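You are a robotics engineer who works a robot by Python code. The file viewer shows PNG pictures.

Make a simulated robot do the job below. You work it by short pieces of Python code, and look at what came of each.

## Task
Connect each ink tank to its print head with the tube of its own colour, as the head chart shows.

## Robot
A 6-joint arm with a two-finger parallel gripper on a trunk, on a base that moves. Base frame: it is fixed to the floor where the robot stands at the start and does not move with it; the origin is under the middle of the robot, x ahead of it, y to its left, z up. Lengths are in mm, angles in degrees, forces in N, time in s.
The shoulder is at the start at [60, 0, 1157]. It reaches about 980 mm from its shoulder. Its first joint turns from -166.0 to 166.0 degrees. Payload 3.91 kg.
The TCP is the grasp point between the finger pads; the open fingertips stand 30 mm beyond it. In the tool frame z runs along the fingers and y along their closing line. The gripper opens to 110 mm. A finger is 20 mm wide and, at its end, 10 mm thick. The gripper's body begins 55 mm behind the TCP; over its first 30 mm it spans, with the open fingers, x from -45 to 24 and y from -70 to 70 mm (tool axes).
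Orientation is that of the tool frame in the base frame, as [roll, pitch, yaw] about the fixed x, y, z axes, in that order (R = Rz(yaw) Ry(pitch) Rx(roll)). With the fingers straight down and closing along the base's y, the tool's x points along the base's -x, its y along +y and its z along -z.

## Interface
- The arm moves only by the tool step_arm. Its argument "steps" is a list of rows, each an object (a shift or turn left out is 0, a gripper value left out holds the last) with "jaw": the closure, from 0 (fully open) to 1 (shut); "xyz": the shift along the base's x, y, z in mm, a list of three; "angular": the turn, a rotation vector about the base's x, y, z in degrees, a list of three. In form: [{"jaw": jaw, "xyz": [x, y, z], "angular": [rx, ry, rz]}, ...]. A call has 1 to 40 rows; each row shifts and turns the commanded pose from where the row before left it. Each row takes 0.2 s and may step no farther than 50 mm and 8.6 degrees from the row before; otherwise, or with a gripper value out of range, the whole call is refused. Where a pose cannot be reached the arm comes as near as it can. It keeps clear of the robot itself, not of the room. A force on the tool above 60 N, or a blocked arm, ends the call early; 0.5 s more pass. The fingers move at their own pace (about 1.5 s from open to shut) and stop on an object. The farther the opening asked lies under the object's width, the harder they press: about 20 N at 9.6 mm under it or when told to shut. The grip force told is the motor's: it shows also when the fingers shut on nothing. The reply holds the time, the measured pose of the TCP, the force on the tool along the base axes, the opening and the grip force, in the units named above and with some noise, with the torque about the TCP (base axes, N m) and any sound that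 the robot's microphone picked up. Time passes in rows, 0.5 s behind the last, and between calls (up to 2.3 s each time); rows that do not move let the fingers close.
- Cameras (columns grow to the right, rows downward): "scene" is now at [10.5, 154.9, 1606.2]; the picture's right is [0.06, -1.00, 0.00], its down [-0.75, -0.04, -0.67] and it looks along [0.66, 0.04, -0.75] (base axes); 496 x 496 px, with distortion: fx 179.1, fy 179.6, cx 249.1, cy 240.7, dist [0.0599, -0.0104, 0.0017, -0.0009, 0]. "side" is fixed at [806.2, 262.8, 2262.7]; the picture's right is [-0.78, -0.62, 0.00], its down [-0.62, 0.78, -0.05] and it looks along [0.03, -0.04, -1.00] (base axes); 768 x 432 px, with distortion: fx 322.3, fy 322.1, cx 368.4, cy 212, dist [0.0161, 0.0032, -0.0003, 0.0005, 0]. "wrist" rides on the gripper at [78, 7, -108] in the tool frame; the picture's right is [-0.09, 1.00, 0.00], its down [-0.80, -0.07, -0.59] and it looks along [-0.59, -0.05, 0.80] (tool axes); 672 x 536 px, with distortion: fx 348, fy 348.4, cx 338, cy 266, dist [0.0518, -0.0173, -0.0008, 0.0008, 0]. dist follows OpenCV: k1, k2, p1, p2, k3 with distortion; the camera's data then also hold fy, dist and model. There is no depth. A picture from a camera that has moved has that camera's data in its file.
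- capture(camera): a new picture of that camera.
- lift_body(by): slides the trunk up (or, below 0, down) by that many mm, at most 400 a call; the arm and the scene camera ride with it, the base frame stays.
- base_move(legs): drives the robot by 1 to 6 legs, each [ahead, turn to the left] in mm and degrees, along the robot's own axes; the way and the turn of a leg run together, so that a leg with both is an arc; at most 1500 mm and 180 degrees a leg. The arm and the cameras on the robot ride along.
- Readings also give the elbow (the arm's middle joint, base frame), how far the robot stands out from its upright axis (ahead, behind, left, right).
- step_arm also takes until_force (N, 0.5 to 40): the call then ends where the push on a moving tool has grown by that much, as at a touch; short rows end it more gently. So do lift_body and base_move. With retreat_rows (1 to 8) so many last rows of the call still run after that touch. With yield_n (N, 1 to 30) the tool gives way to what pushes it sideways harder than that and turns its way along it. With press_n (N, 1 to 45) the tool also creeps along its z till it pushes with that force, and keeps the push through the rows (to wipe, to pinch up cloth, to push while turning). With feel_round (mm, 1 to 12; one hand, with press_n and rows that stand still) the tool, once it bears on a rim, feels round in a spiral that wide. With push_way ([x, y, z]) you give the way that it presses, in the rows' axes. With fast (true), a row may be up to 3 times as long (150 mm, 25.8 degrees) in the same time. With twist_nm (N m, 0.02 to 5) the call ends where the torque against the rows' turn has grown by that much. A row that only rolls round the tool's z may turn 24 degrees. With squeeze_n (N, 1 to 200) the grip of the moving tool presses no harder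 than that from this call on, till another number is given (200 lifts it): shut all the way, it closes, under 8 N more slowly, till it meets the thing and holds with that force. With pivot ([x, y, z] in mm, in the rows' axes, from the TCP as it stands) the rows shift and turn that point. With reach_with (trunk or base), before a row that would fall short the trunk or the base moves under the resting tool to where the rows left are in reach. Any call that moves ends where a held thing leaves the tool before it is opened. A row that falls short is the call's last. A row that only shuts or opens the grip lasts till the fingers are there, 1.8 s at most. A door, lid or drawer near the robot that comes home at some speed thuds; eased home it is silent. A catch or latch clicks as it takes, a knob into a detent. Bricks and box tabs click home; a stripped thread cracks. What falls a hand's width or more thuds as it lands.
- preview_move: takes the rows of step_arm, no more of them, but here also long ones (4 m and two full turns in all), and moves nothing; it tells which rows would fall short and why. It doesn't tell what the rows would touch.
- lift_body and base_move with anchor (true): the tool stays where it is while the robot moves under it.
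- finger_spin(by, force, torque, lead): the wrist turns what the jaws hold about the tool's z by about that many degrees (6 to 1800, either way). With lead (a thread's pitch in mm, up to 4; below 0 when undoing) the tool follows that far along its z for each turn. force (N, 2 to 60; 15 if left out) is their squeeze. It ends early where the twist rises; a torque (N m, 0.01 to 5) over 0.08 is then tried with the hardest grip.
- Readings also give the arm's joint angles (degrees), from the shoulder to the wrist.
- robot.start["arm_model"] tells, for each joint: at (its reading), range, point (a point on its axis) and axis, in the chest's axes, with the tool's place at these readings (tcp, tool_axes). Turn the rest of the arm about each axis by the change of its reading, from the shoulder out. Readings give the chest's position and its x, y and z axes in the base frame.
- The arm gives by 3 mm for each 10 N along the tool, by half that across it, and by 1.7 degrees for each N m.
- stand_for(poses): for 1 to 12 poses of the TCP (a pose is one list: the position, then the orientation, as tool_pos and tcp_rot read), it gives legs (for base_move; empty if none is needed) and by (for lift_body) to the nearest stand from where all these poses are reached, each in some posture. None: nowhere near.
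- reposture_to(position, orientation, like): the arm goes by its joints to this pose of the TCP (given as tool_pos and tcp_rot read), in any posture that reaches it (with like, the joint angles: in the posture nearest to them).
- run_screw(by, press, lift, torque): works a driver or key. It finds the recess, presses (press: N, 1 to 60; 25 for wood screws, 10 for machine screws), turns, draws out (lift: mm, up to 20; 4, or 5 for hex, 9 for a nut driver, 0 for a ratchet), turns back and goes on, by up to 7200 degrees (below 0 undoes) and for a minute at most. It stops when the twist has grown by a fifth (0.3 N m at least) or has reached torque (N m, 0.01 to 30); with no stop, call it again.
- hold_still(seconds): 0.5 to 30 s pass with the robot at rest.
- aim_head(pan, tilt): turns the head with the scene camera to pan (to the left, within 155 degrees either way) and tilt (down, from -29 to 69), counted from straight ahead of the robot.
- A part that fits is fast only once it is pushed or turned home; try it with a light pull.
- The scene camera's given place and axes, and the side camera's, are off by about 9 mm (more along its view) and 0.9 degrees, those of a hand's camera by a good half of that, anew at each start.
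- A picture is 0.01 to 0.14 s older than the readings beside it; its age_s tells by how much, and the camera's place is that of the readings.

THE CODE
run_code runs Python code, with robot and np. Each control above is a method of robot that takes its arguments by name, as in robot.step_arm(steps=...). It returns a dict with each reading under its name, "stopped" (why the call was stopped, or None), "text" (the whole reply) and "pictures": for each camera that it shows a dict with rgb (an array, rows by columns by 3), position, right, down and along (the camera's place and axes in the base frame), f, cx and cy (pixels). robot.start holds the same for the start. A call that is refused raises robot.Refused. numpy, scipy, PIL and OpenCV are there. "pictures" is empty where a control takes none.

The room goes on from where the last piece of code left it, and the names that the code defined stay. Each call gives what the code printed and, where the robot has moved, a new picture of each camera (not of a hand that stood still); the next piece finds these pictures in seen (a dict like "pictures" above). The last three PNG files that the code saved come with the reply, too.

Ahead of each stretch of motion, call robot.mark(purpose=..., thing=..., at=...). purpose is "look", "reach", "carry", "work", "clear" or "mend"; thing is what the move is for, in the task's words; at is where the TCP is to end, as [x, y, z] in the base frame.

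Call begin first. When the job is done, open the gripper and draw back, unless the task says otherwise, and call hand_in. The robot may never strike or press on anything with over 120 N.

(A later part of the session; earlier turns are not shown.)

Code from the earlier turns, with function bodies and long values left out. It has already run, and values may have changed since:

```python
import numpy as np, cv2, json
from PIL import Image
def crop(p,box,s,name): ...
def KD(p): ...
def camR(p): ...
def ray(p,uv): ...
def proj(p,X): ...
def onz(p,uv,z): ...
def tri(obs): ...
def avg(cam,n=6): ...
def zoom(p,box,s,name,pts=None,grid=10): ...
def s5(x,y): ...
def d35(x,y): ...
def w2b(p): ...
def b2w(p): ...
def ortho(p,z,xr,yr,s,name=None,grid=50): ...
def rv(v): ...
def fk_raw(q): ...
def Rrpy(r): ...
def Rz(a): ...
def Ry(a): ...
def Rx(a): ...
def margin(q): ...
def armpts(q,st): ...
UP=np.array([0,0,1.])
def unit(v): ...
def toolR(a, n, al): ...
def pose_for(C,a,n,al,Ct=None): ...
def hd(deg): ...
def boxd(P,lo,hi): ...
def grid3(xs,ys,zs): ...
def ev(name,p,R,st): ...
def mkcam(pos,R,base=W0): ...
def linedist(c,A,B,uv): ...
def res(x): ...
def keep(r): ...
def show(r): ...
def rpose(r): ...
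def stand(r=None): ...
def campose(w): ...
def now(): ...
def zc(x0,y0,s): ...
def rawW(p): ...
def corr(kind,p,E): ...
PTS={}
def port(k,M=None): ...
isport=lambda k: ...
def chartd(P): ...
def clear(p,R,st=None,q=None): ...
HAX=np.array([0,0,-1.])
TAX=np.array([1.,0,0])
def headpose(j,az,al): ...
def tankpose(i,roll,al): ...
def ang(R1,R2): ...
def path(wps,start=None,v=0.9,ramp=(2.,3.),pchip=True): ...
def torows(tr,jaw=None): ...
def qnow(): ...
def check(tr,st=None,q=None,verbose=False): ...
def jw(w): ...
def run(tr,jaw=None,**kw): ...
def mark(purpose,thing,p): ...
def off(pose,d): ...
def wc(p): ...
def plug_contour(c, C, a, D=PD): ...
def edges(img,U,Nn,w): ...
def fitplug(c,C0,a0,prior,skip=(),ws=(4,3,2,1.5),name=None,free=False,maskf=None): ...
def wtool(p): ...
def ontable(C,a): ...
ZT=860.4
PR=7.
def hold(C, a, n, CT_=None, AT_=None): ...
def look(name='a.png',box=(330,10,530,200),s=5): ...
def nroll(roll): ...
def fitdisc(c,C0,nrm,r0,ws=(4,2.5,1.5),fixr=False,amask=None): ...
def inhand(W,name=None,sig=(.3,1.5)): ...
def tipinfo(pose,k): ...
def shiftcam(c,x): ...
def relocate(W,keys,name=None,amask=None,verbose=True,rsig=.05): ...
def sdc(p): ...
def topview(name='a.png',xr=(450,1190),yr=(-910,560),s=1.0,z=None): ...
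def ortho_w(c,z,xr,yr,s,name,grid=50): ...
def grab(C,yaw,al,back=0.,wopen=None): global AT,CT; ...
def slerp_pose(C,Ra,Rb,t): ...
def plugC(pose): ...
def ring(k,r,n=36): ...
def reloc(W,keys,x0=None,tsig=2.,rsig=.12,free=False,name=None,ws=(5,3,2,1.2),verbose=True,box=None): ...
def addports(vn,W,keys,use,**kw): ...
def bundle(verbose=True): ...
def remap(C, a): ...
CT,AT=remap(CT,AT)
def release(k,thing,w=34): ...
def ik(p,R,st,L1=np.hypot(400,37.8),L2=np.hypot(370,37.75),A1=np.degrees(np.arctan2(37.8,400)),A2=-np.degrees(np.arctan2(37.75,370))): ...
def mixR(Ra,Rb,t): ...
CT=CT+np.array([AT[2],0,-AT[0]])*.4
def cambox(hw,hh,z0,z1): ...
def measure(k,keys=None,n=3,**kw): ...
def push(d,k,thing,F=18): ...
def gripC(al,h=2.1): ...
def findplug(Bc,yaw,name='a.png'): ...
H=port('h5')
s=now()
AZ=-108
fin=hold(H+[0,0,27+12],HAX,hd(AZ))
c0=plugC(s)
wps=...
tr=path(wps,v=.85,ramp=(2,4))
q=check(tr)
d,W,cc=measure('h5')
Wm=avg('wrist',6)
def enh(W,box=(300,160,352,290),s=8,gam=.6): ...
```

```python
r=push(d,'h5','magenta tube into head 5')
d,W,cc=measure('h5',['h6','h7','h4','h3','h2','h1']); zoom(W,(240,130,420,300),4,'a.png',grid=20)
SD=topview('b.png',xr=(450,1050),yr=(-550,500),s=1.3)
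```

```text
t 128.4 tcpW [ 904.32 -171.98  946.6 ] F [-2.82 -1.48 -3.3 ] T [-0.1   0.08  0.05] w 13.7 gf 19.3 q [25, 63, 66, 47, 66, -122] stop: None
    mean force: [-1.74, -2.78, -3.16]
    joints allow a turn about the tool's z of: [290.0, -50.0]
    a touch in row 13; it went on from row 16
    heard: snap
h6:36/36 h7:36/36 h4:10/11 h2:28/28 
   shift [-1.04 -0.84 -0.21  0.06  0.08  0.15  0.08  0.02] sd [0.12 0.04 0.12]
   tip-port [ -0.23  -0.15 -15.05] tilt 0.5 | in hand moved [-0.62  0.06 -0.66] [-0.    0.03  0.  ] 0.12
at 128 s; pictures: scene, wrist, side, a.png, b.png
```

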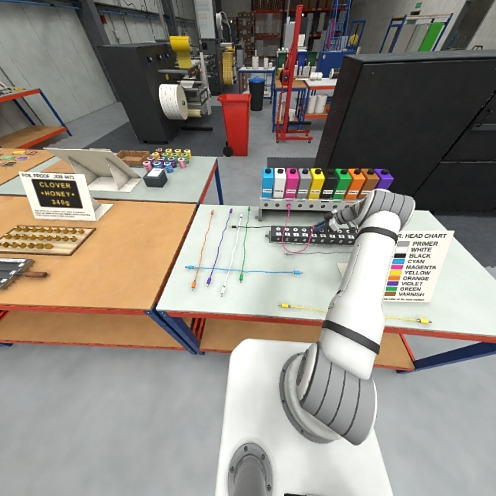

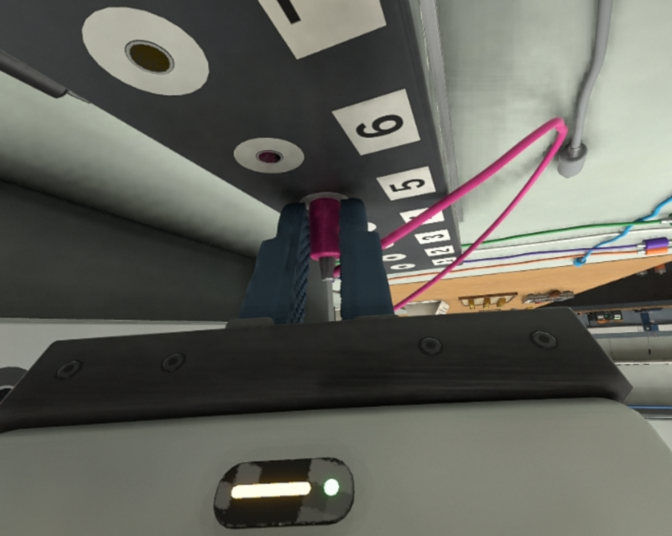

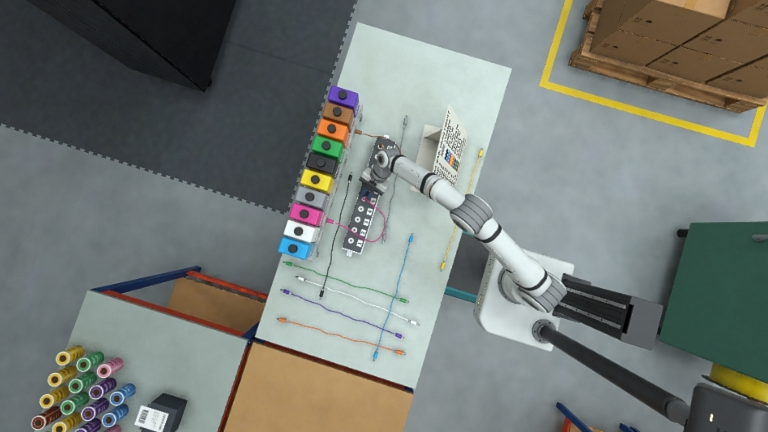

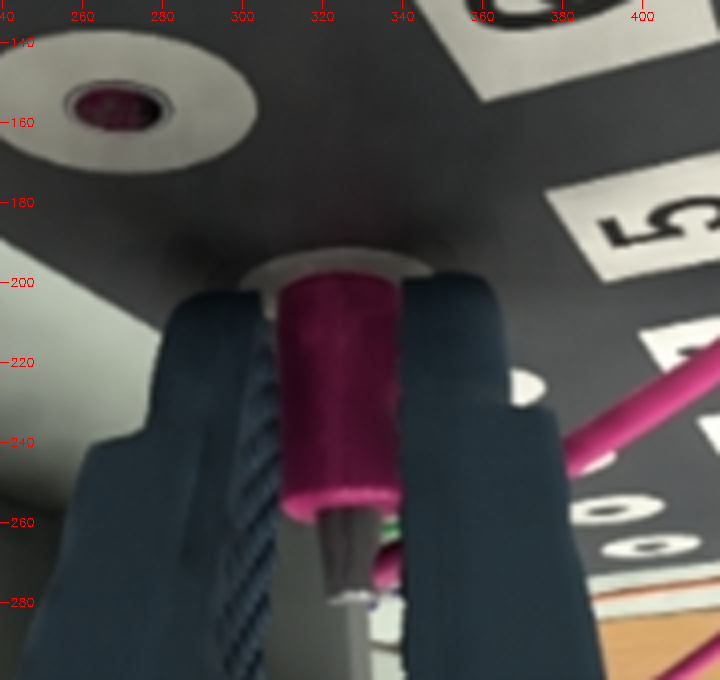

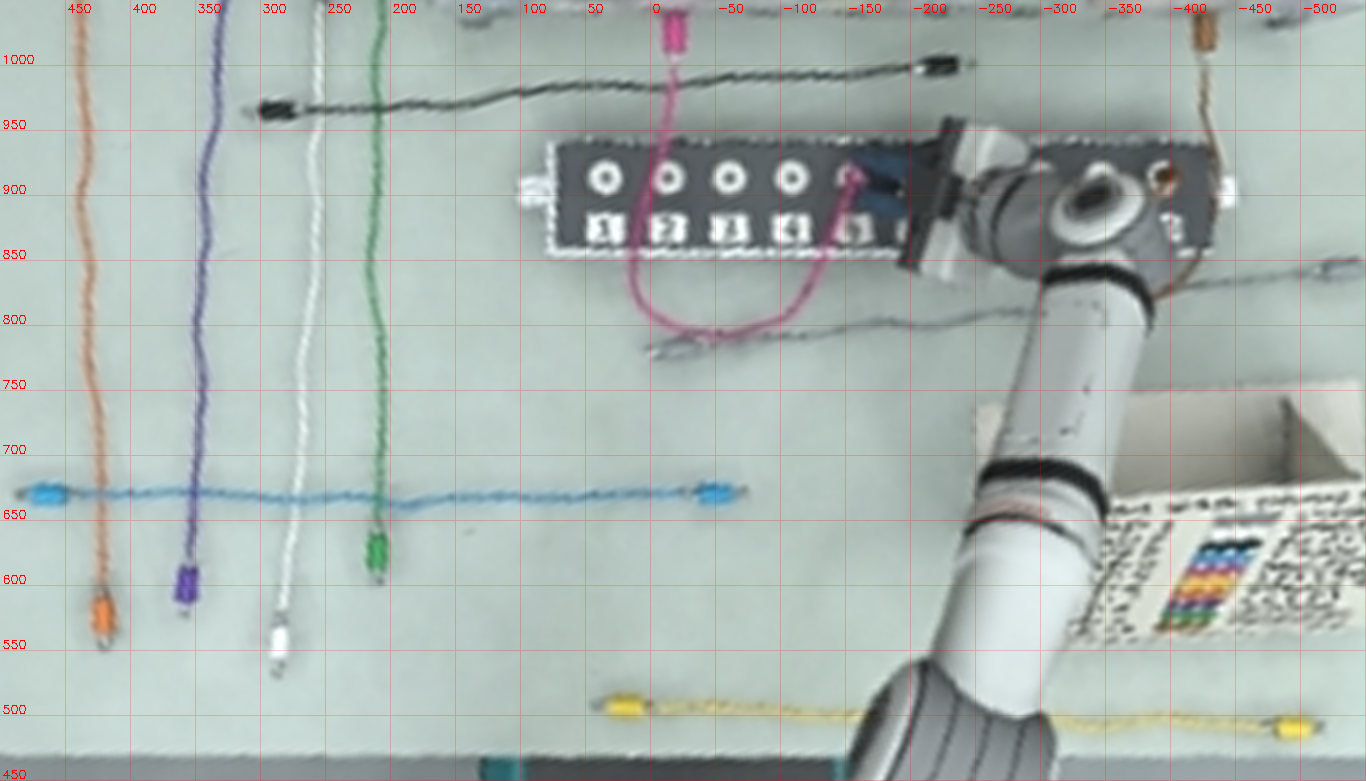

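```python
st=stand(); print(st)
for j in (1,2,3,4,6,7,8,9):
    for al in (36,44):
        o=[]
        for az in (90,105,120,135,150,165,180,-165,-150,-135,-120,-105):
            p,R=headpose(j,az,al); q=ik(p,R,st)
            o.append('%d:%s'%(az,'x' if not q else '%d/%d'%(clear(p,R,st,q[0])[0],q[0][4])))
        print('h',j,al,' '.join(o))
for i in (1,2,4,5,6,7,8,10):
    o=[]
    for roll in (-30,-20,-10,0,10,20,30):
        p,R=tankpose(i,roll,45); q=ik(p,R,st)
        o.append('%d:%s'%(roll,'x' if not q else '%d(%d,%d,%d)'%(clear(p,R,st,q[0])[0],*q[0][3:])))
    print('t',i,' '.join(o))
```

```text
(np.float64(177.5348948611612), np.float64(-14.911777447254297), 0.5999999999999979, np.float64(1157.4))
h 1 36 90:37/70 105:37/57 120:37/46 135:37/34 150:37/23 165:37/13 180:37/5 -165:37/8 -150:37/18 -135:37/29 -120:37/40 -105:37/51
h 1 44 90:33/75 105:33/62 120:33/50 135:33/38 150:33/28 165:33/21 180:33/17 -165:33/19 -150:33/24 -135:33/33 -120:33/43 -105:33/55
h 2 36 90:37/66 105:37/54 120:37/43 135:37/31 150:37/21 165:37/11 180:37/5 -165:37/11 -150:37/21 -135:37/31 -120:37/43 -105:37/54
h 2 44 90:33/71 105:33/58 120:33/46 135:33/35 150:33/26 165:33/20 180:33/17 -165:33/20 -150:33/26 -135:33/35 -120:33/46 -105:33/58
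h 3 36 90:37/63 105:37/51 120:37/40 135:37/29 150:37/18 165:37/8 180:37/5 -165:37/13 -150:37/23 -135:37/34 -120:37/46 -105:37/57
h 3 44 90:33/68 105:33/55 120:33/43 135:33/33 150:33/24 165:33/19 180:33/17 -165:33/21 -150:33/28 -135:33/38 -120:33/50 -105:33/62
h 4 36 90:37/61 105:37/49 120:37/37 135:37/26 150:37/15 165:37/6 180:37/6 -165:37/16 -150:37/26 -135:37/37 -120:37/49 -105:37/61
h 4 44 90:33/65 105:33/52 120:33/41 135:33/30 150:33/22 165:33/17 180:33/17 -165:33/22 -150:31/31 -135:28/41 -120:32/53 -105:33/66
h 6 36 90:37/56 105:37/44 120:37/32 135:37/21 150:37/10 165:37/2 180:29/11 -165:18/21 -150:16/33 -135:24/45 -120:31/57 -105:31/70
h 6 44 90:33/60 105:33/47 120:33/36 135:33/25 150:33/18 165:33/14 180:9/18 -165:-8/26 -150:-8/36 -135:2/48 -120:12/61 -105:12/75
h 7 36 90:37/55 105:37/42 120:37/30 135:37/19 150:37/8 165:28/2 180:11/13 -165:8/25 -150:12/36 -135:19/49 -120:23/62 -105:17/76
h 7 44 90:33/58 105:33/45 120:33/33 135:33/23 150:33/15 165:11/13 180:-14/18 -165:-19/28 -150:-13/39 -135:-3/52 -120:3/65 -105:-6/81
h 8 36 90:37/54 105:37/41 120:37/29 135:37/17 150:35/6 165:11/5 180:4/16 -165:4/28 -150:7/40 -135:12/53 -120:12/67 -105:-8/83
h 8 44 90:33/56 105:33/43 120:33/31 135:33/20 150:20/12 165:-11/12 180:-23/20 -165:-23/30 -150:-18/42 -135:-10/56 -120:-9/71 -105:-37/91
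h 9 36 90:37/53 105:37/40 120:37/27 135:37/15 150:17/5 165:6/9 180:0/20 -165:-1/32 -150:1/45 -135:3/59 -120:-6/74 -105:x
h 9 44 90:33/55 105:33/41 120:33/28 135:31/17 150:-2/9 165:-19/11 180:-27/21 -165:-27/33 -150:-24/46 -135:-18/61 -120:-29/78 -105:x
t 1 -30:33(111,19,91) -20:33(111,10,86) -10:33(132,1,60) 0:33(-80,7,-91) 10:33(-80,16,-97) 20:33(-81,25,-101) 30:34(-83,34,-105)
t 2 -30:33(104,23,94) -20:33(103,14,90) -10:33(106,5,82) 0:33(-94,3,-81) 10:33(-88,12,-92) 20:33(-89,21,-97) 30:33(-90,30,-101)
t 4 -30:33(89,30,102) -20:33(87,22,98) -10:33(86,13,93) 0:33(91,4,84) 10:33(-108,4,-80) 20:33(-104,13,-89) 30:33(-105,22,-94)
t 5 -30:33(82,34,106) -20:33(80,26,102) -10:33(78,17,98) 0:33(78,8,92) 10:33(-156,0,-37) 20:33(-112,9,-85) 30:33(-112,18,-90)
t 6 -30:33(75,39,110) -20:33(73,30,106) -10:33(71,22,102) 0:33(70,13,97) 10:33(73,3,88) 20:33(-121,5,-81) 30:33(-119,15,-88)
t 7 -30:33(68,44,115) -20:33(66,35,111) -10:33(64,27,106) 0:33(62,17,102) 10:33(61,8,97) 20:33(-139,1,-67) 30:33(-126,10,-85)
t 8 -30:25(62,50,121) -20:33(59,41,116) -10:33(57,32,111) 0:33(55,23,106) 10:33(53,13,102) 20:33(52,3,97) 30:33(-131,6,-84)
t 10 -30:x -20:x -10:3(42,51,126) 0:26(41,38,118) 10:32(39,27,112) 20:32(37,16,107) 30:32(31,5,107)
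at 128 s; pictures: none, as the robot has not moved
```

```python
def goto_pick(Bc,yaw,al,mids,thing,k=None,prev=None,back=40,v=.9,dry=False,hv=42,wopen=40,lift=0):
    g=pose_for(np.r_[Bc[:2],ZT+PR],hd(yaw),UP,al); hov=off(g,-hd(yaw)*5+[0,0,hv])
    def mk():
        s=now(); wps=[(s[0]-s[1][:,2]*back+[0,0,lift],s[1])] if k else []
        wps+=[(np.array(p,float),(mixR(s[1],g[1],t) if np.isscalar(t) else t)) for p,t in mids]+[hov]
        return path(wps,start=s,v=v)
    tr=mk(); q=check(tr); ev('grasp',*g,stand())
    if dry or q is None: return tr
    if k: release(k,prev); tr=mk()
    mark('reach',thing,g[0]); run(tr,jaw=jw(wopen))
mids=[([860,-150,1080],.15),([740,150,1080],.6),([675,400,985],.95)]
tr=goto_pick(PTS['cyL'],90,45,mids,'cyan tube','h5','magenta tube',dry=True)
check(tr,verbose=True)
```

```text
rows 26 clear (31, 'fore-chart', 0) joint margin 35 max dq 9 min|q6| 35 q end [-35.  49. 103.  94.  35.  40.]
grasp [([-35, 55, 101, 99, 35, 35], 46), ([-35, 55, 101, -81, -35, -145], 27)] (37, 'body-table')
0 [ 905. -182.  953.] [  26.   64.   64.   46.   67. -122.] (31, 'fore-chart')
1 [ 897. -199.  979.] [  28.   61.   64.   45.   70. -121.] (44, 'fore-chart')
2 [ 886. -190. 1021.] [  27.   56.   69.   44.   70. -115.] (73, 'fore-chart')
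3 [ 875. -174. 1057.] [  26.   50.   73.   43.   70. -105.] (74, 'cam-chart')
4 [ 865. -159. 1076.] [ 25.  47.  76.  43.  70. -97.] (62, 'cam-chart')
5 [ 856. -144. 1080.] [ 24.  45.  79.  42.  69. -89.] (50, 'cam-chart')
6 [ 846. -126. 1080.] [ 23.  43.  83.  42.  67. -81.] (45, 'cam-chart')
7 [ 835. -104. 1080.] [ 21.  41.  87.  42.  65. -73.] (51, 'cam-chart')
8 [ 823.  -77. 1080.] [ 19.  38.  91.  43.  63. -65.] (77, 'cam-chart')
9 [ 810.  -46. 1080.] [ 16.  36.  95.  44.  61. -57.] (109, 'wrist-chart')
10 [ 796.  -11. 1080.] [ 13.  34.  99.  45.  59. -49.] (123, 'wrist-chart')
11 [ 782.   26. 1080.] [ 10.  32. 103.  47.  56. -40.] (145, 'wrist-chart')
12 [ 768.   64. 1080.] [  6.  30. 106.  49.  54. -31.] (172, 'wrist-chart')
13 [ 756.  102. 1080.] [  2.  29. 108.  51.  52. -22.] (180, 'body-bar')
14 [ 744.  137. 1080.] [ -2.  28. 110.  53.  50. -14.] (188, 'body-bar')
15 [ 734.  169. 1079.] [ -6.  28. 111.  55.  49.  -5.] (197, 'body-bar')
16 [ 724.  201. 1075.] [ -9.  28. 112.  57.  47.   3.] (204, 'body-table')
17 [ 715.  233. 1068.] [-13.  29. 112.  60.  45.  11.] (197, 'body-table')
18 [ 706.  265. 1057.] [-17.  30. 112.  64.  44.  18.] (187, 'body-table')
19 [ 698.  297. 1044.] [-20.  32. 112.  68.  42.  24.] (175, 'body-table')
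20 [ 689.  330. 1028.] [-24.  35. 111.  73.  40.  29.] (162, 'body-table')
21 [ 682.  364. 1009.] [-28.  38. 110.  79.  38.  34.] (146, 'body-table')
22 [675. 399. 985.] [-31.  42. 108.  85.  37.  39.] (127, 'body-table')
23 [671. 424. 958.] [-33.  46. 105.  90.  36.  40.] (102, 'body-table')
24 [670. 436. 939.] [-35.  48. 104.  93.  35.  40.] (85, 'body-table')
25 [669. 440. 933.] [-35.  49. 103.  94.  35.  40.] (79, 'body-table')
rows 26 clear (31, 'fore-chart', 0) joint margin 35 max dq 9 min|q6| 35 q end [-35.  49. 103.  94.  35.  40.]
at 128 s; pictures: none, as the robot has not moved
```

```python
mids=[([875,-135,1075],.15),([745,150,1075],.6),([675,400,985],.95)]
goto_pick(PTS['cyL'],90,45,mids,'cyan tube','h5','magenta tube')
C,yaw,W=findplug(PTS['cyL'],90)
SD=topview('b.png',xr=(700,1050),yr=(-500,150),s=2.2)
```

```text
rows 26 clear (30, 'fore-chart', 0) joint margin 35 max dq 10 min|q6| 35 q end [-35.  49. 103.  94.  35.  40.]
grasp [([-35, 55, 101, 99, 35, 35], 46), ([-35, 55, 101, -81, -35, -145], 27)] (37, 'body-table')
t 134.7 tcpW [668.42 438.9  932.4 ] F [-0.06  0.13  0.2 ] T [0.02 0.02 0.03] w 39.7 gf 0.0 q [-35, 49, 104, 94, 35, 41] stop: None
    joints allow a turn about the tool's z of: [130.0, -210.0]
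   miss [ 0.52 -0.56  0.31] 0.50 deg
plug [669.46 462.48 867.4 ] yaw 90.3 err 0.14 48
at 135 s; pictures: scene, wrist, side, a.png, b.png
```

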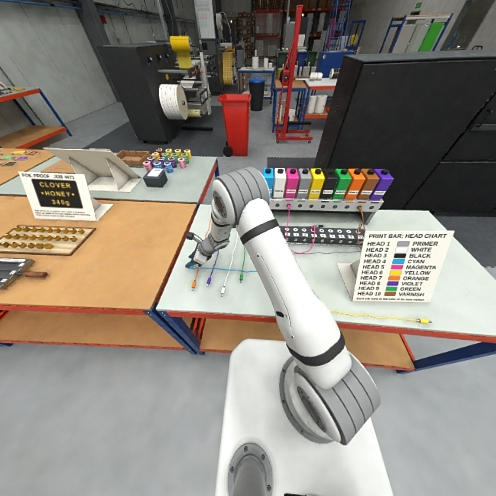

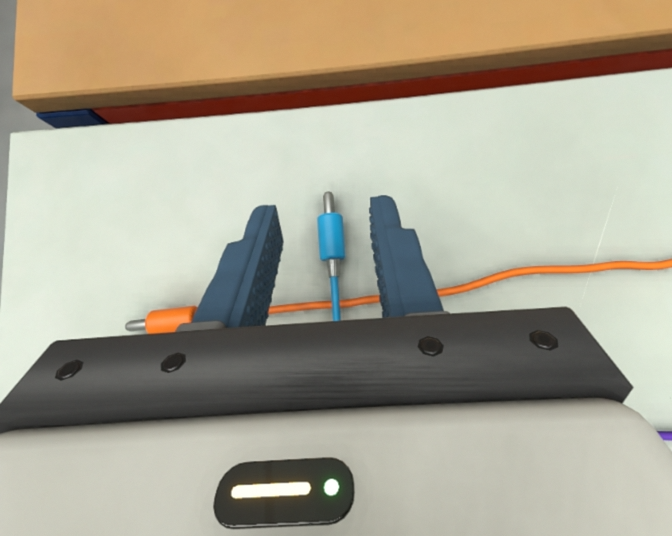

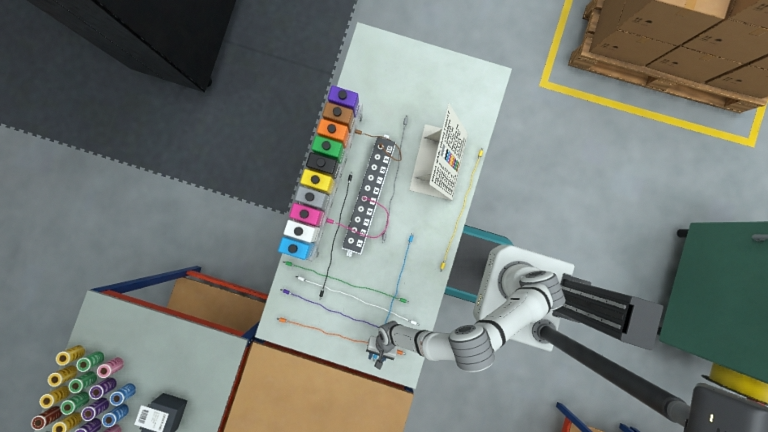

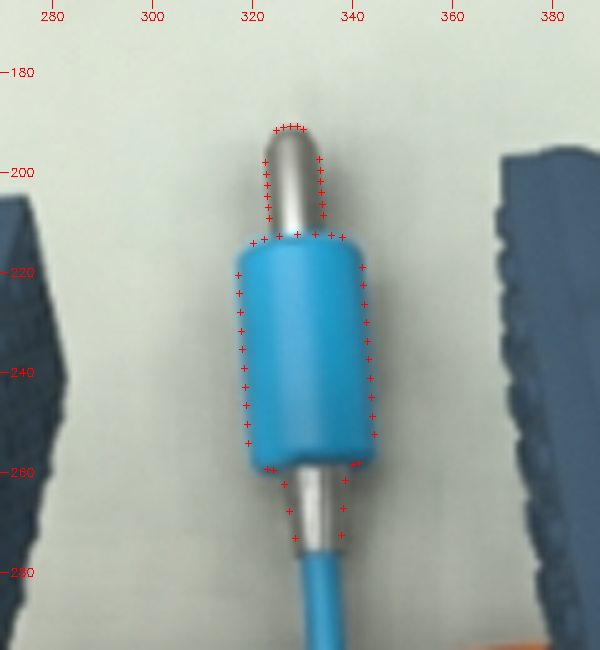

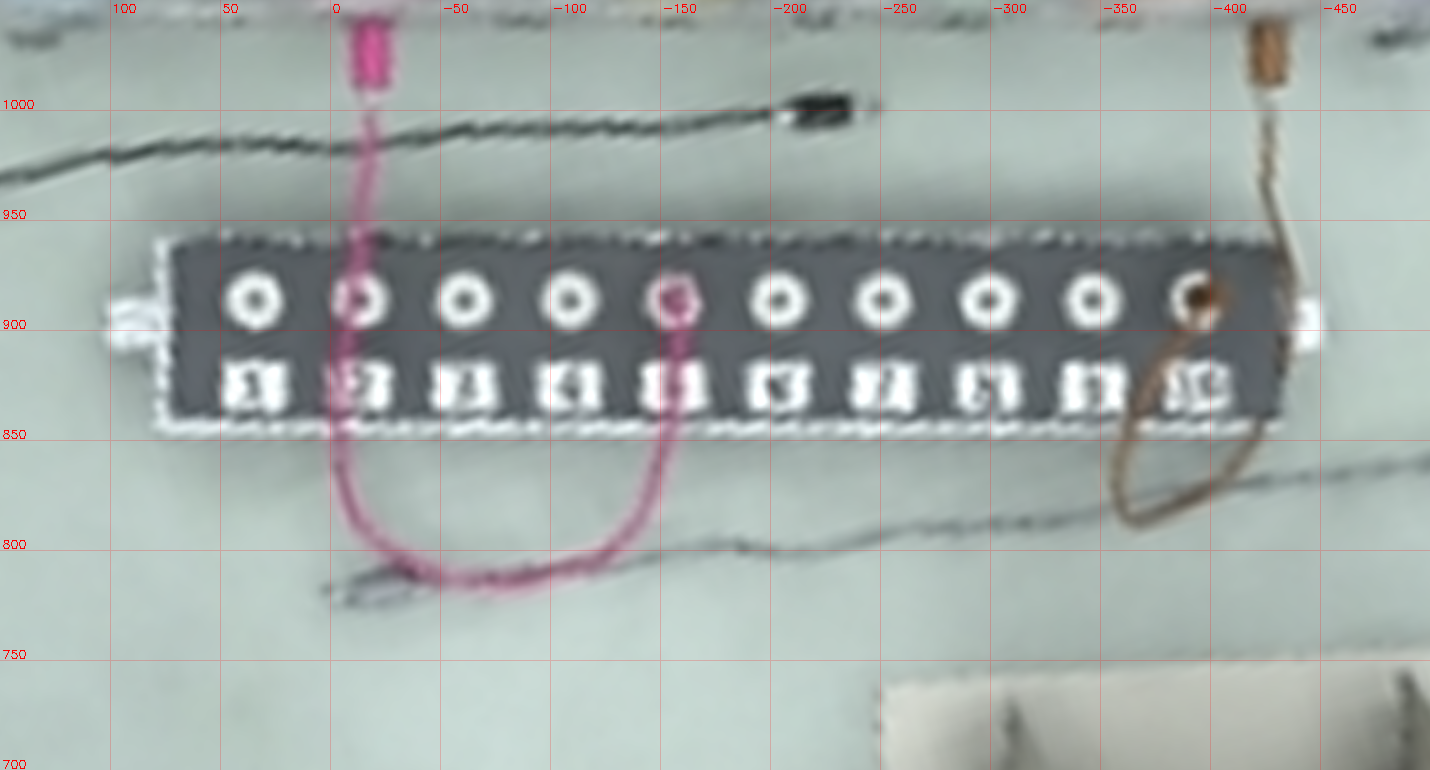

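```python
W=grab(C,yaw,45)
def to_tank(i,roll,mids,thing,gap=12,v=.8,dry=False,ramp=(2,4)):
    T=port('t%d'%i); fin=hold(T-[27+gap,0,0],TAX,nroll(roll))
    def nfor(yaw,rl): return Rz(yaw)@nroll(rl)
    wps=[hold(c,hd(y),nfor(y,rl)) for c,y,rl in mids]+[hold(T+[-27-gap-35,0,8],TAX,nroll(roll)),fin]
    tr=path(wps,v=v,ramp=ramp); q=check(tr)
    if dry or q is None: return tr
    mark('carry',thing,hold(T-[12.3,0,0],TAX,nroll(roll))[0]); run(tr)
mids=[([685,445,950],85,0),([800,320,1050],55,-8),([900,160,1035],18,-20)]
tr=to_tank(1,-25,mids,'cyan tube to its tank',dry=True)
```

```text
t 139.2 tcpW [668.46 443.17 888.5 ] F [-0.38 -0.71 -0.1 ] T [ 0.    0.01 -0.02] w 13.9 gf 19.9 q [-36, 54, 102, 100, 35, 34] stop: None
    joints allow a turn about the tool's z of: [140.0, -200.0]
    a touch in row 16; it went on from row 17
corner z 861.6 CT [-3.    0.36 30.21] AT [ 0.71 -0.    0.71] e 0.16 24 front gap 3.3
rows 20 clear (46, 'body-table', 0) joint margin 33 max dq 11 min|q6| 16 q end [ -4.  47.  93. 122.  16.  78.]
at 139 s; pictures: scene, wrist, side, a.png
```

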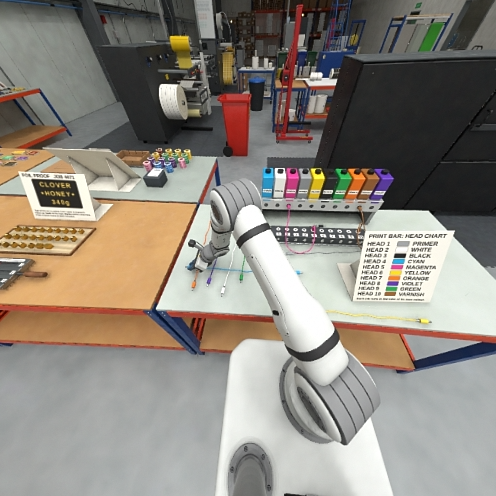

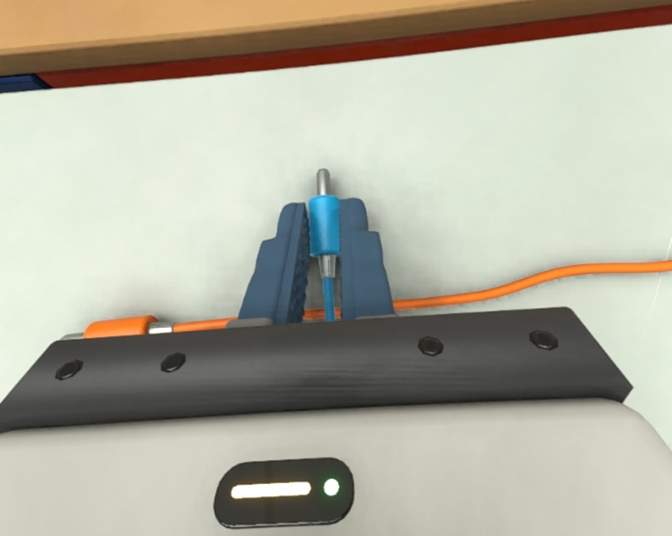

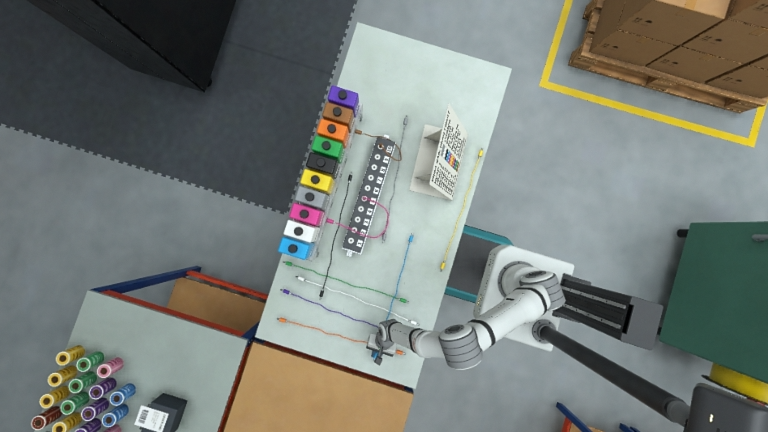

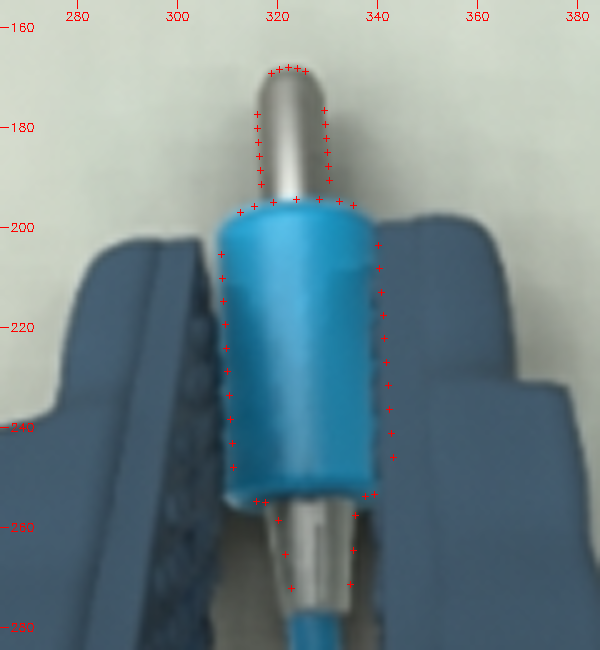

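```python
to_tank(1,-25,mids,'cyan tube to its tank')
d,W,cc=measure('t1',['t1','t2','t4','t5'])
```

```text
rows 20 clear (46, 'body-table', 0) joint margin 33 max dq 11 min|q6| 16 q end [ -4.  47.  93. 122.  16.  78.]
t 143.7 tcpW [ 967.62   95.14 1008.6 ] F [-0.16  0.7   0.2 ] T [ 0.01  0.01 -0.02] w 13.9 gf 20.0 q [-4, 47, 93, 124, 17, 77] stop: None
    joints allow a turn about the tool's z of: [90.0, -250.0]
   miss [ 0.92  2.6  -0.02] 0.50 deg
t1:36/36 t2:36/36 
   shift [ 0.43 -2.41 -0.56 -0.03  0.06 -0.01  0.02  0.  ] sd [0.25 0.28 0.21]
   tip-port [-10.65   0.29  -0.32] tilt 0.5 | in hand moved [-0.02 -0.36 -0.04] [ 0.01  0.01 -0.01] 0.18
at 144 s; pictures: scene, wrist, side
```

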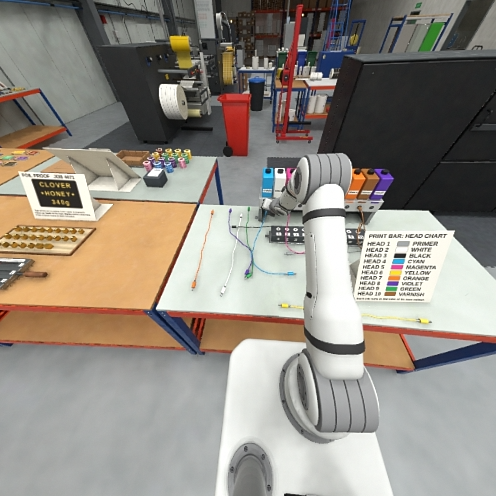

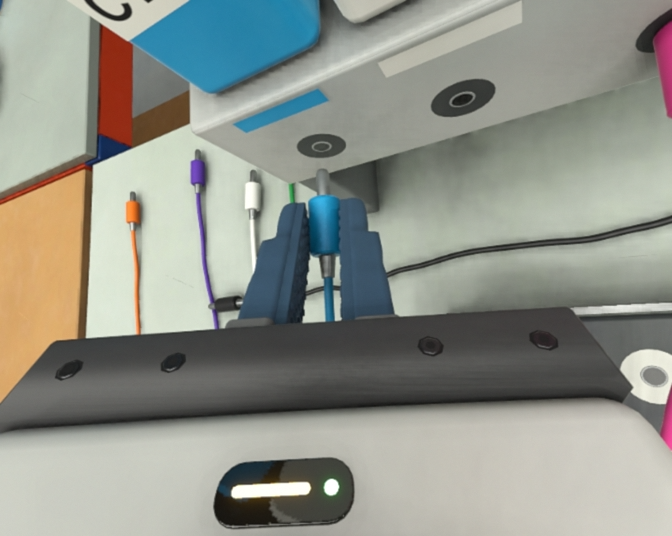

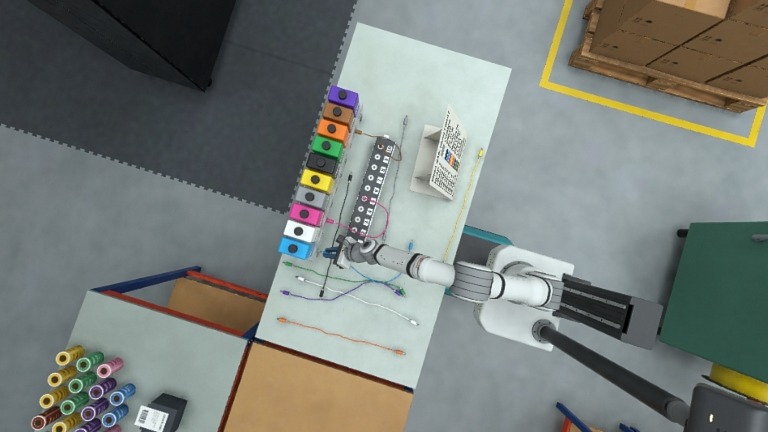

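```python
SD=topview('a.png',xr=(480,1150),yr=(-100,500),s=2)
sc=avg('scene',4); zoom(sc,(180,195,310,305),9,'b.png',grid=20)
```

```text
at 144 s; pictures: a.png, b.png
```

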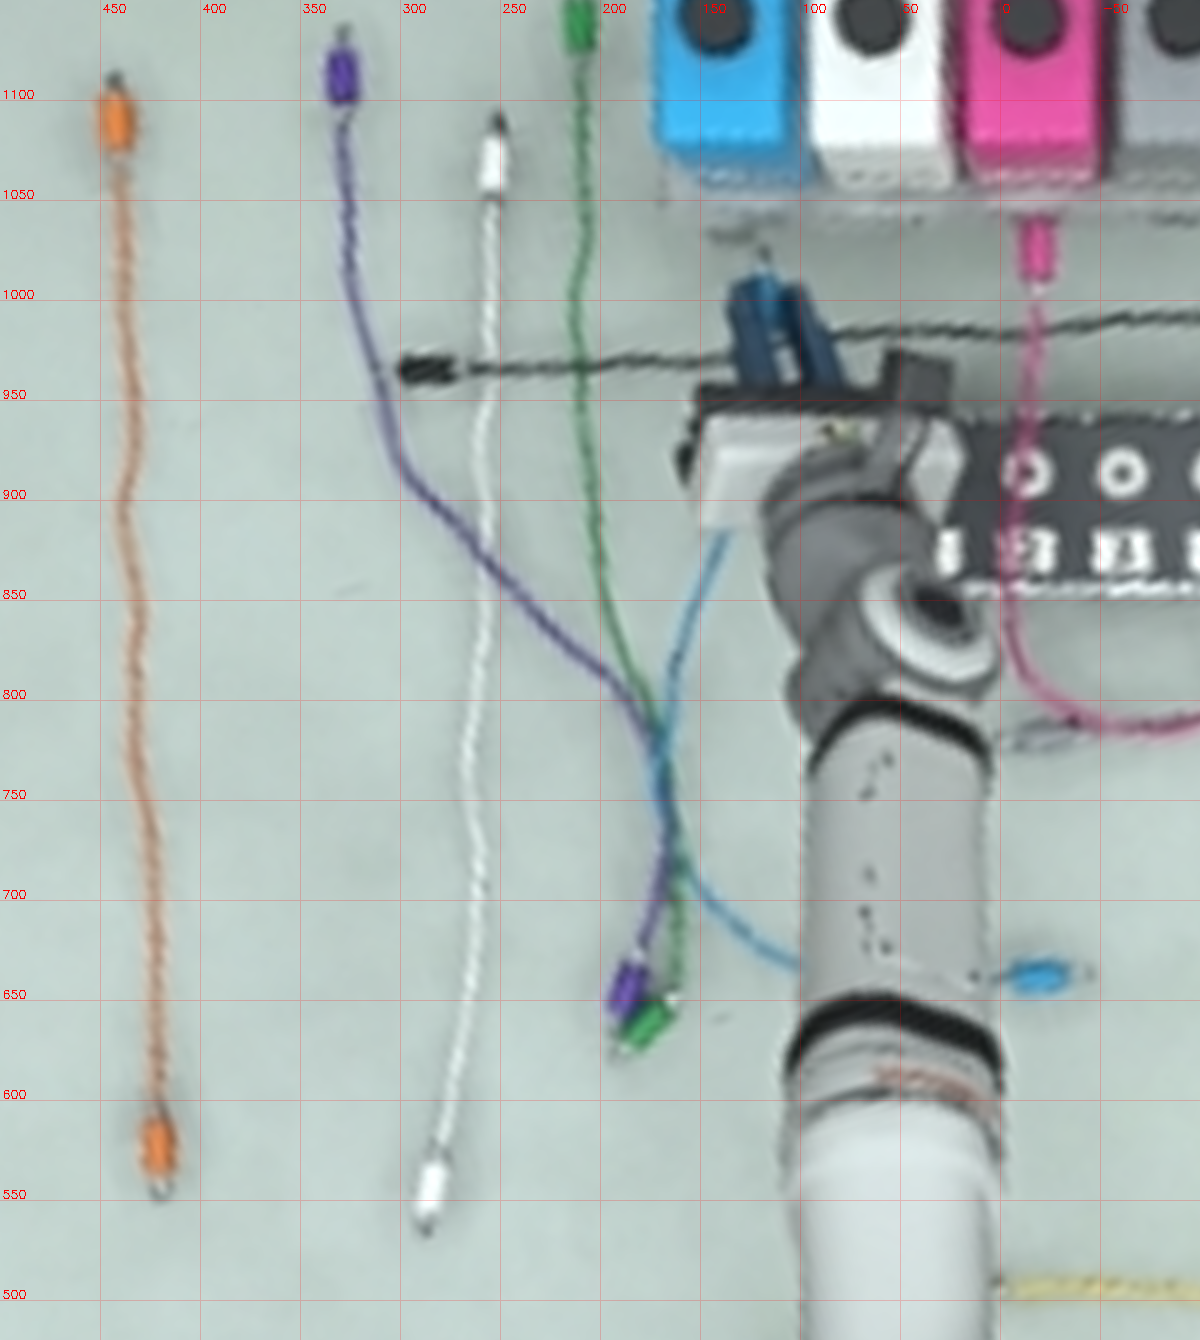

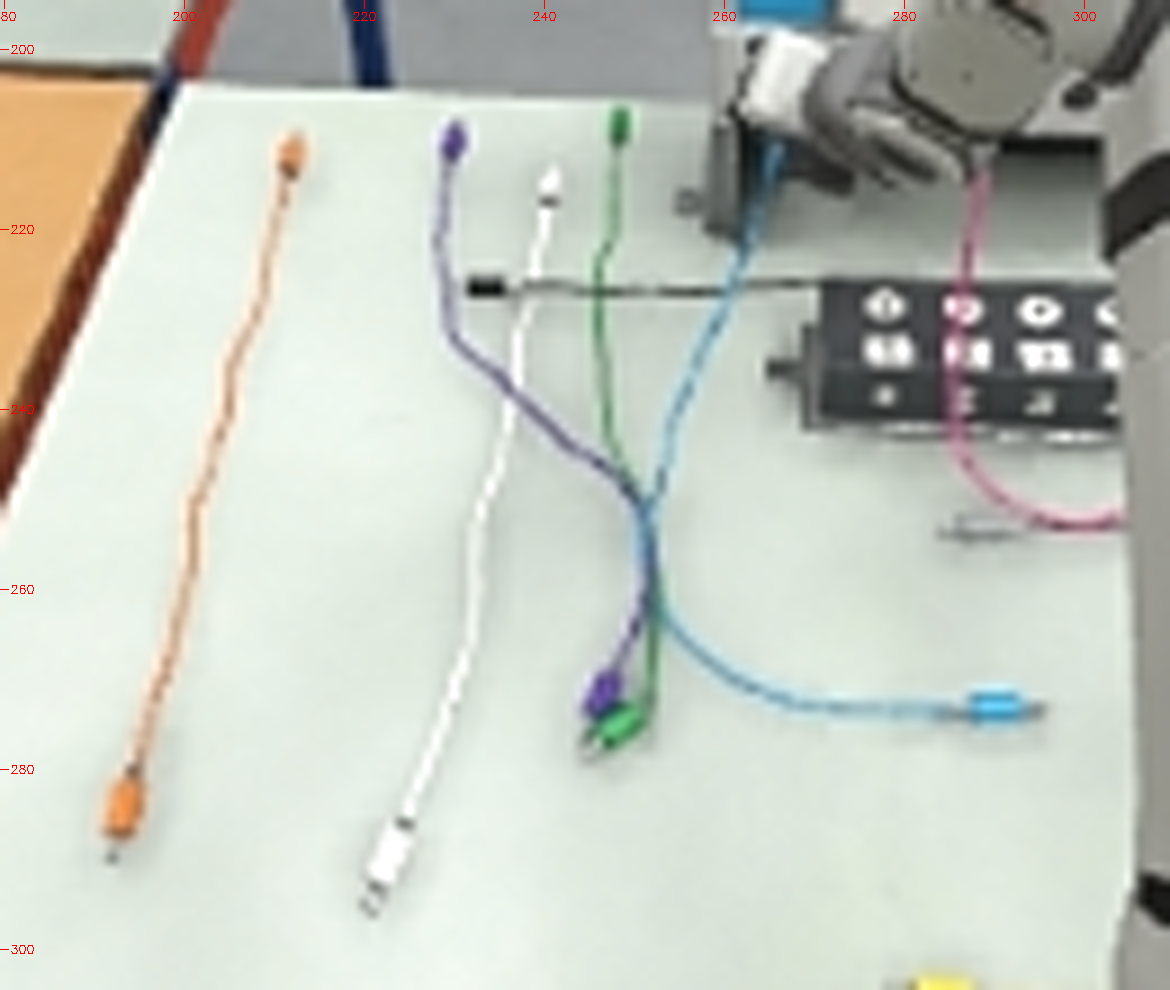

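```python
def hw(c,y,rl=0): return hold(c,hd(y),Rz(y)@nroll(rl))
wps=[hw([930,115,1000],3,-25),hw([860,230,1030],35,-14),hw([760,390,1040],72,-3),hw([700,480,1150],88),hw([690,410,1315],88),hw([685,330,1410],86)]
tr=path(wps,v=.8,ramp=(2,9)); q=check(tr)
mark('mend','cyan tube hooked round the violet and green tubes',wps[-1][0])
r=run(tr)
sc=robot.capture(camera='scene')['pictures']['scene']; zoom(sc,(150,120,330,310),6,'b.png',grid=20)
```

```text
rows 30 clear (66, 'fing-rack', 0) joint margin 35 max dq 7 min|q6| 17 q end [-22.   9.  82.  42.  71. 109.]
t 150.3 tcpW [ 684.04  309.39 1432.8 ] F [ 0.69 -0.16  0.6 ] T [-0.01 -0.01  0.01] w 13.9 gf 20.4 q [-22, 9, 82, 42, 71, 109] stop: None
    joints allow a turn about the tool's z of: [60.0, -280.0]
   miss [-0.45 -0.71 -1.1 ] 0.48 deg
at 151 s; pictures: scene, wrist, side, b.png
```

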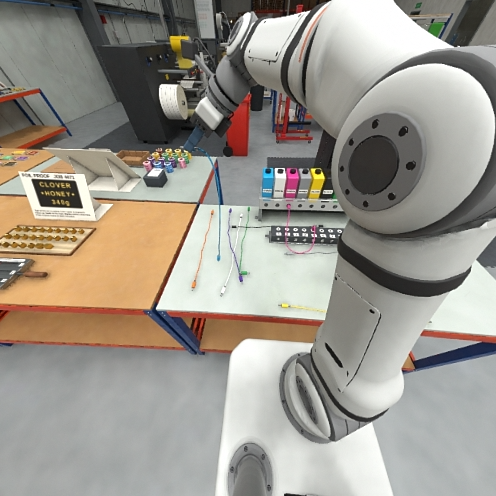

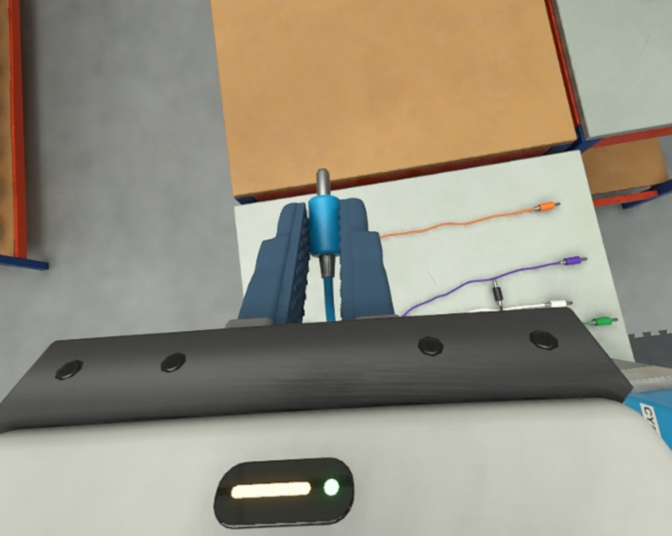

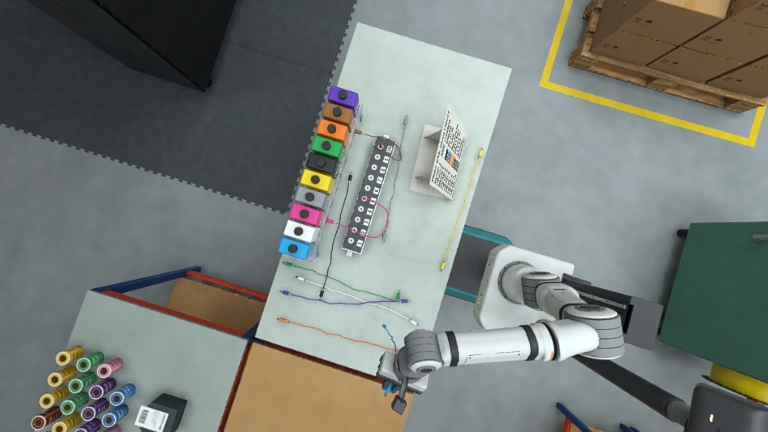

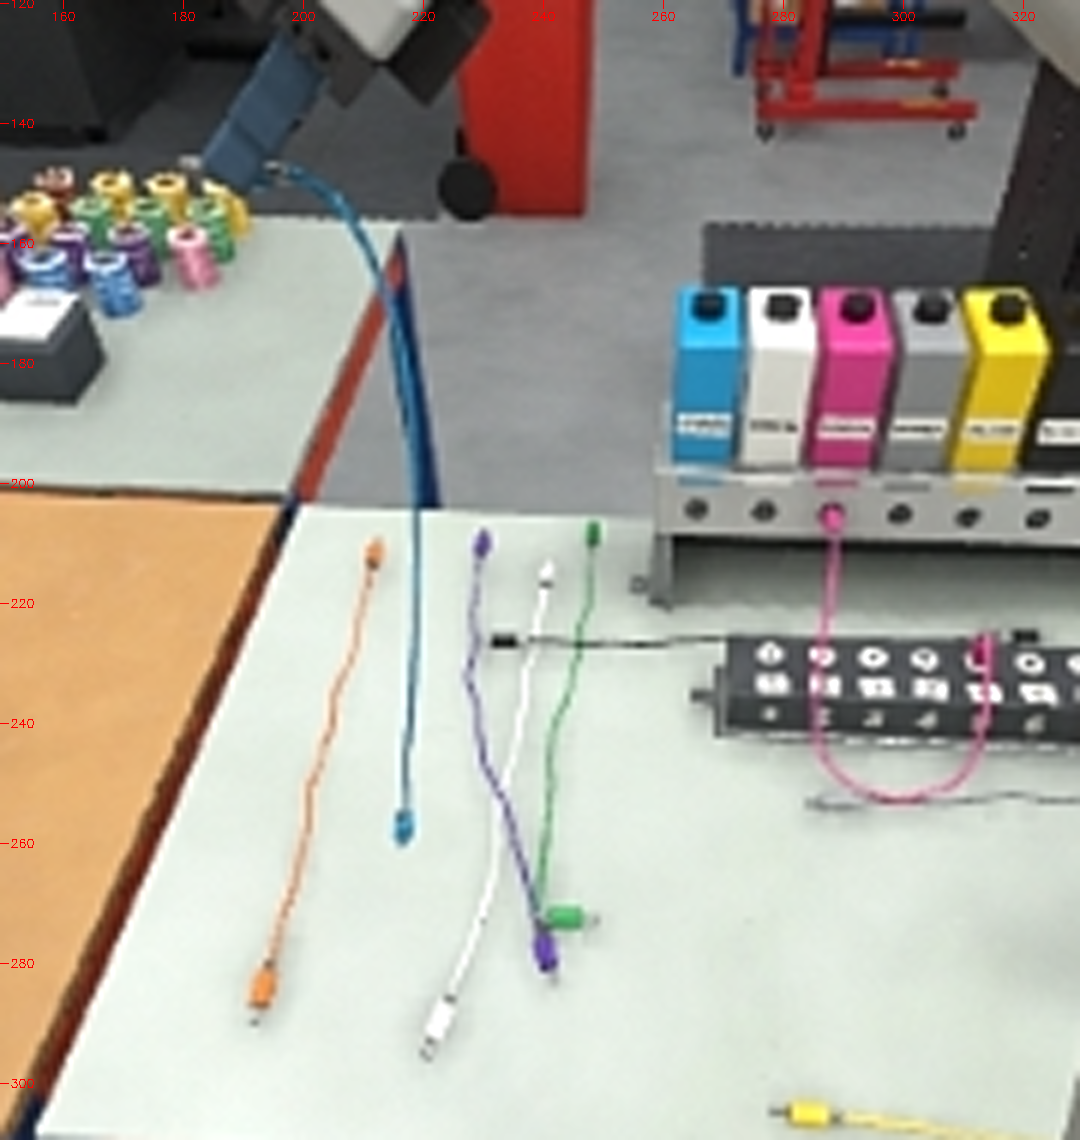

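```python
mids=[([648,190,1405],68,0),([640,55,1350],48,0),([720,45,1250],30,-8),([850,78,1110],11,-19)]
to_tank(1,-25,mids,'cyan tube to its tank',v=.72,ramp=(4,4))
d,W,cc=measure('t1',['t1','t2','t4','t5'])
```

```text
rows 27 clear (58, 'fing-rack', 26) joint margin 25 max dq 12 min|q6| 16 q end [ -4.  47.  93. 122.  16.  78.]
t 160.0 tcpW [ 965.51   93.27 1008.1 ] F [-0.13 -0.06  0.1 ] T [-0.   -0.01  0.03] w 13.9 gf 20.2 q [-4, 47, 94, 122, 17, 78] stop: None
    joints allow a turn about the tool's z of: [90.0, -250.0]
   miss [-0.06 -0.05 -1.3 ] 0.30 deg
t1:36/36 t2:36/36 
   shift [-0.19 -1.04  0.52  0.02  0.01 -0.02  0.03  0.01] sd [0.25 0.28 0.21]
   tip-port [-12.28  -0.89  -0.75] tilt 0.3 | in hand moved [ 0.09 -0.3   0.08] [ 0.01  0.   -0.01] 0.13
at 160 s; pictures: scene, wrist, side
```

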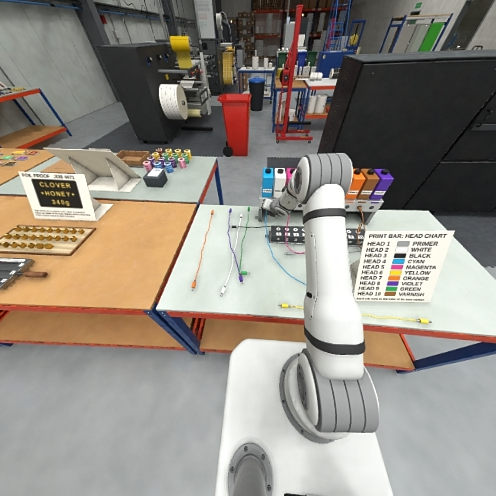

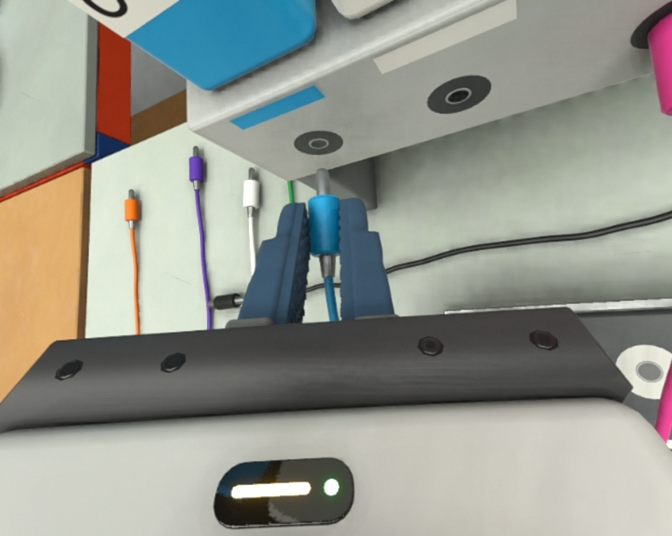

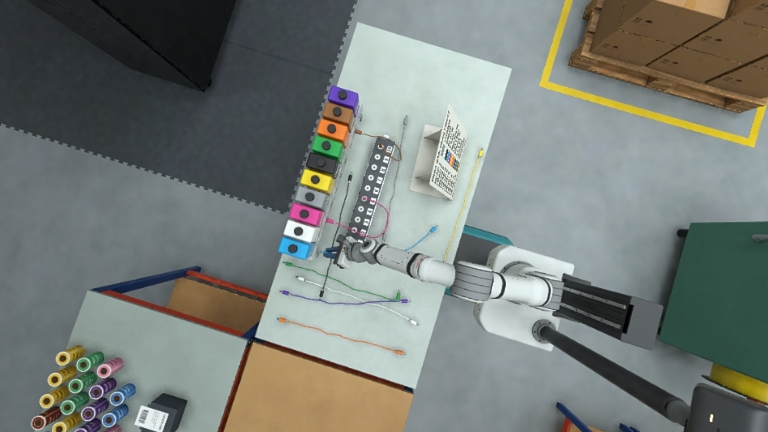

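```python
r=push(d,'t1','cyan tube into its tank')
d,W,cc=measure('t1',['t2','t4','t5'])
SD=topview('b.png',xr=(450,850),yr=(-300,300),s=1.5)
```

```text
t 163.8 tcpW [ 992.57   93.66 1008.8 ] F [ 3.2  -1.99 -1.3 ] T [-0.06  0.01 -0.05] w 13.9 gf 20.3 q [-4, 50, 88, 115, 15, 86] stop: None
    mean force: [4.02, -0.43, -1.77]
    joints allow a turn about the tool's z of: [80.0, -260.0]
    a touch in row 13; it went on from row 17
    heard: snap
t2:36/36 
   shift [ 0.54  0.54 -0.16  0.    0.03 -0.    0.   -0.  ] sd [0.35 0.3  0.5 ]
   tip-port [15.23 -0.3  -0.55] tilt 0.5 | in hand moved [-0.37  0.16 -0.37] [-0.01  0.05  0.01] 0.17
at 164 s; pictures: scene, wrist, side, b.png
```

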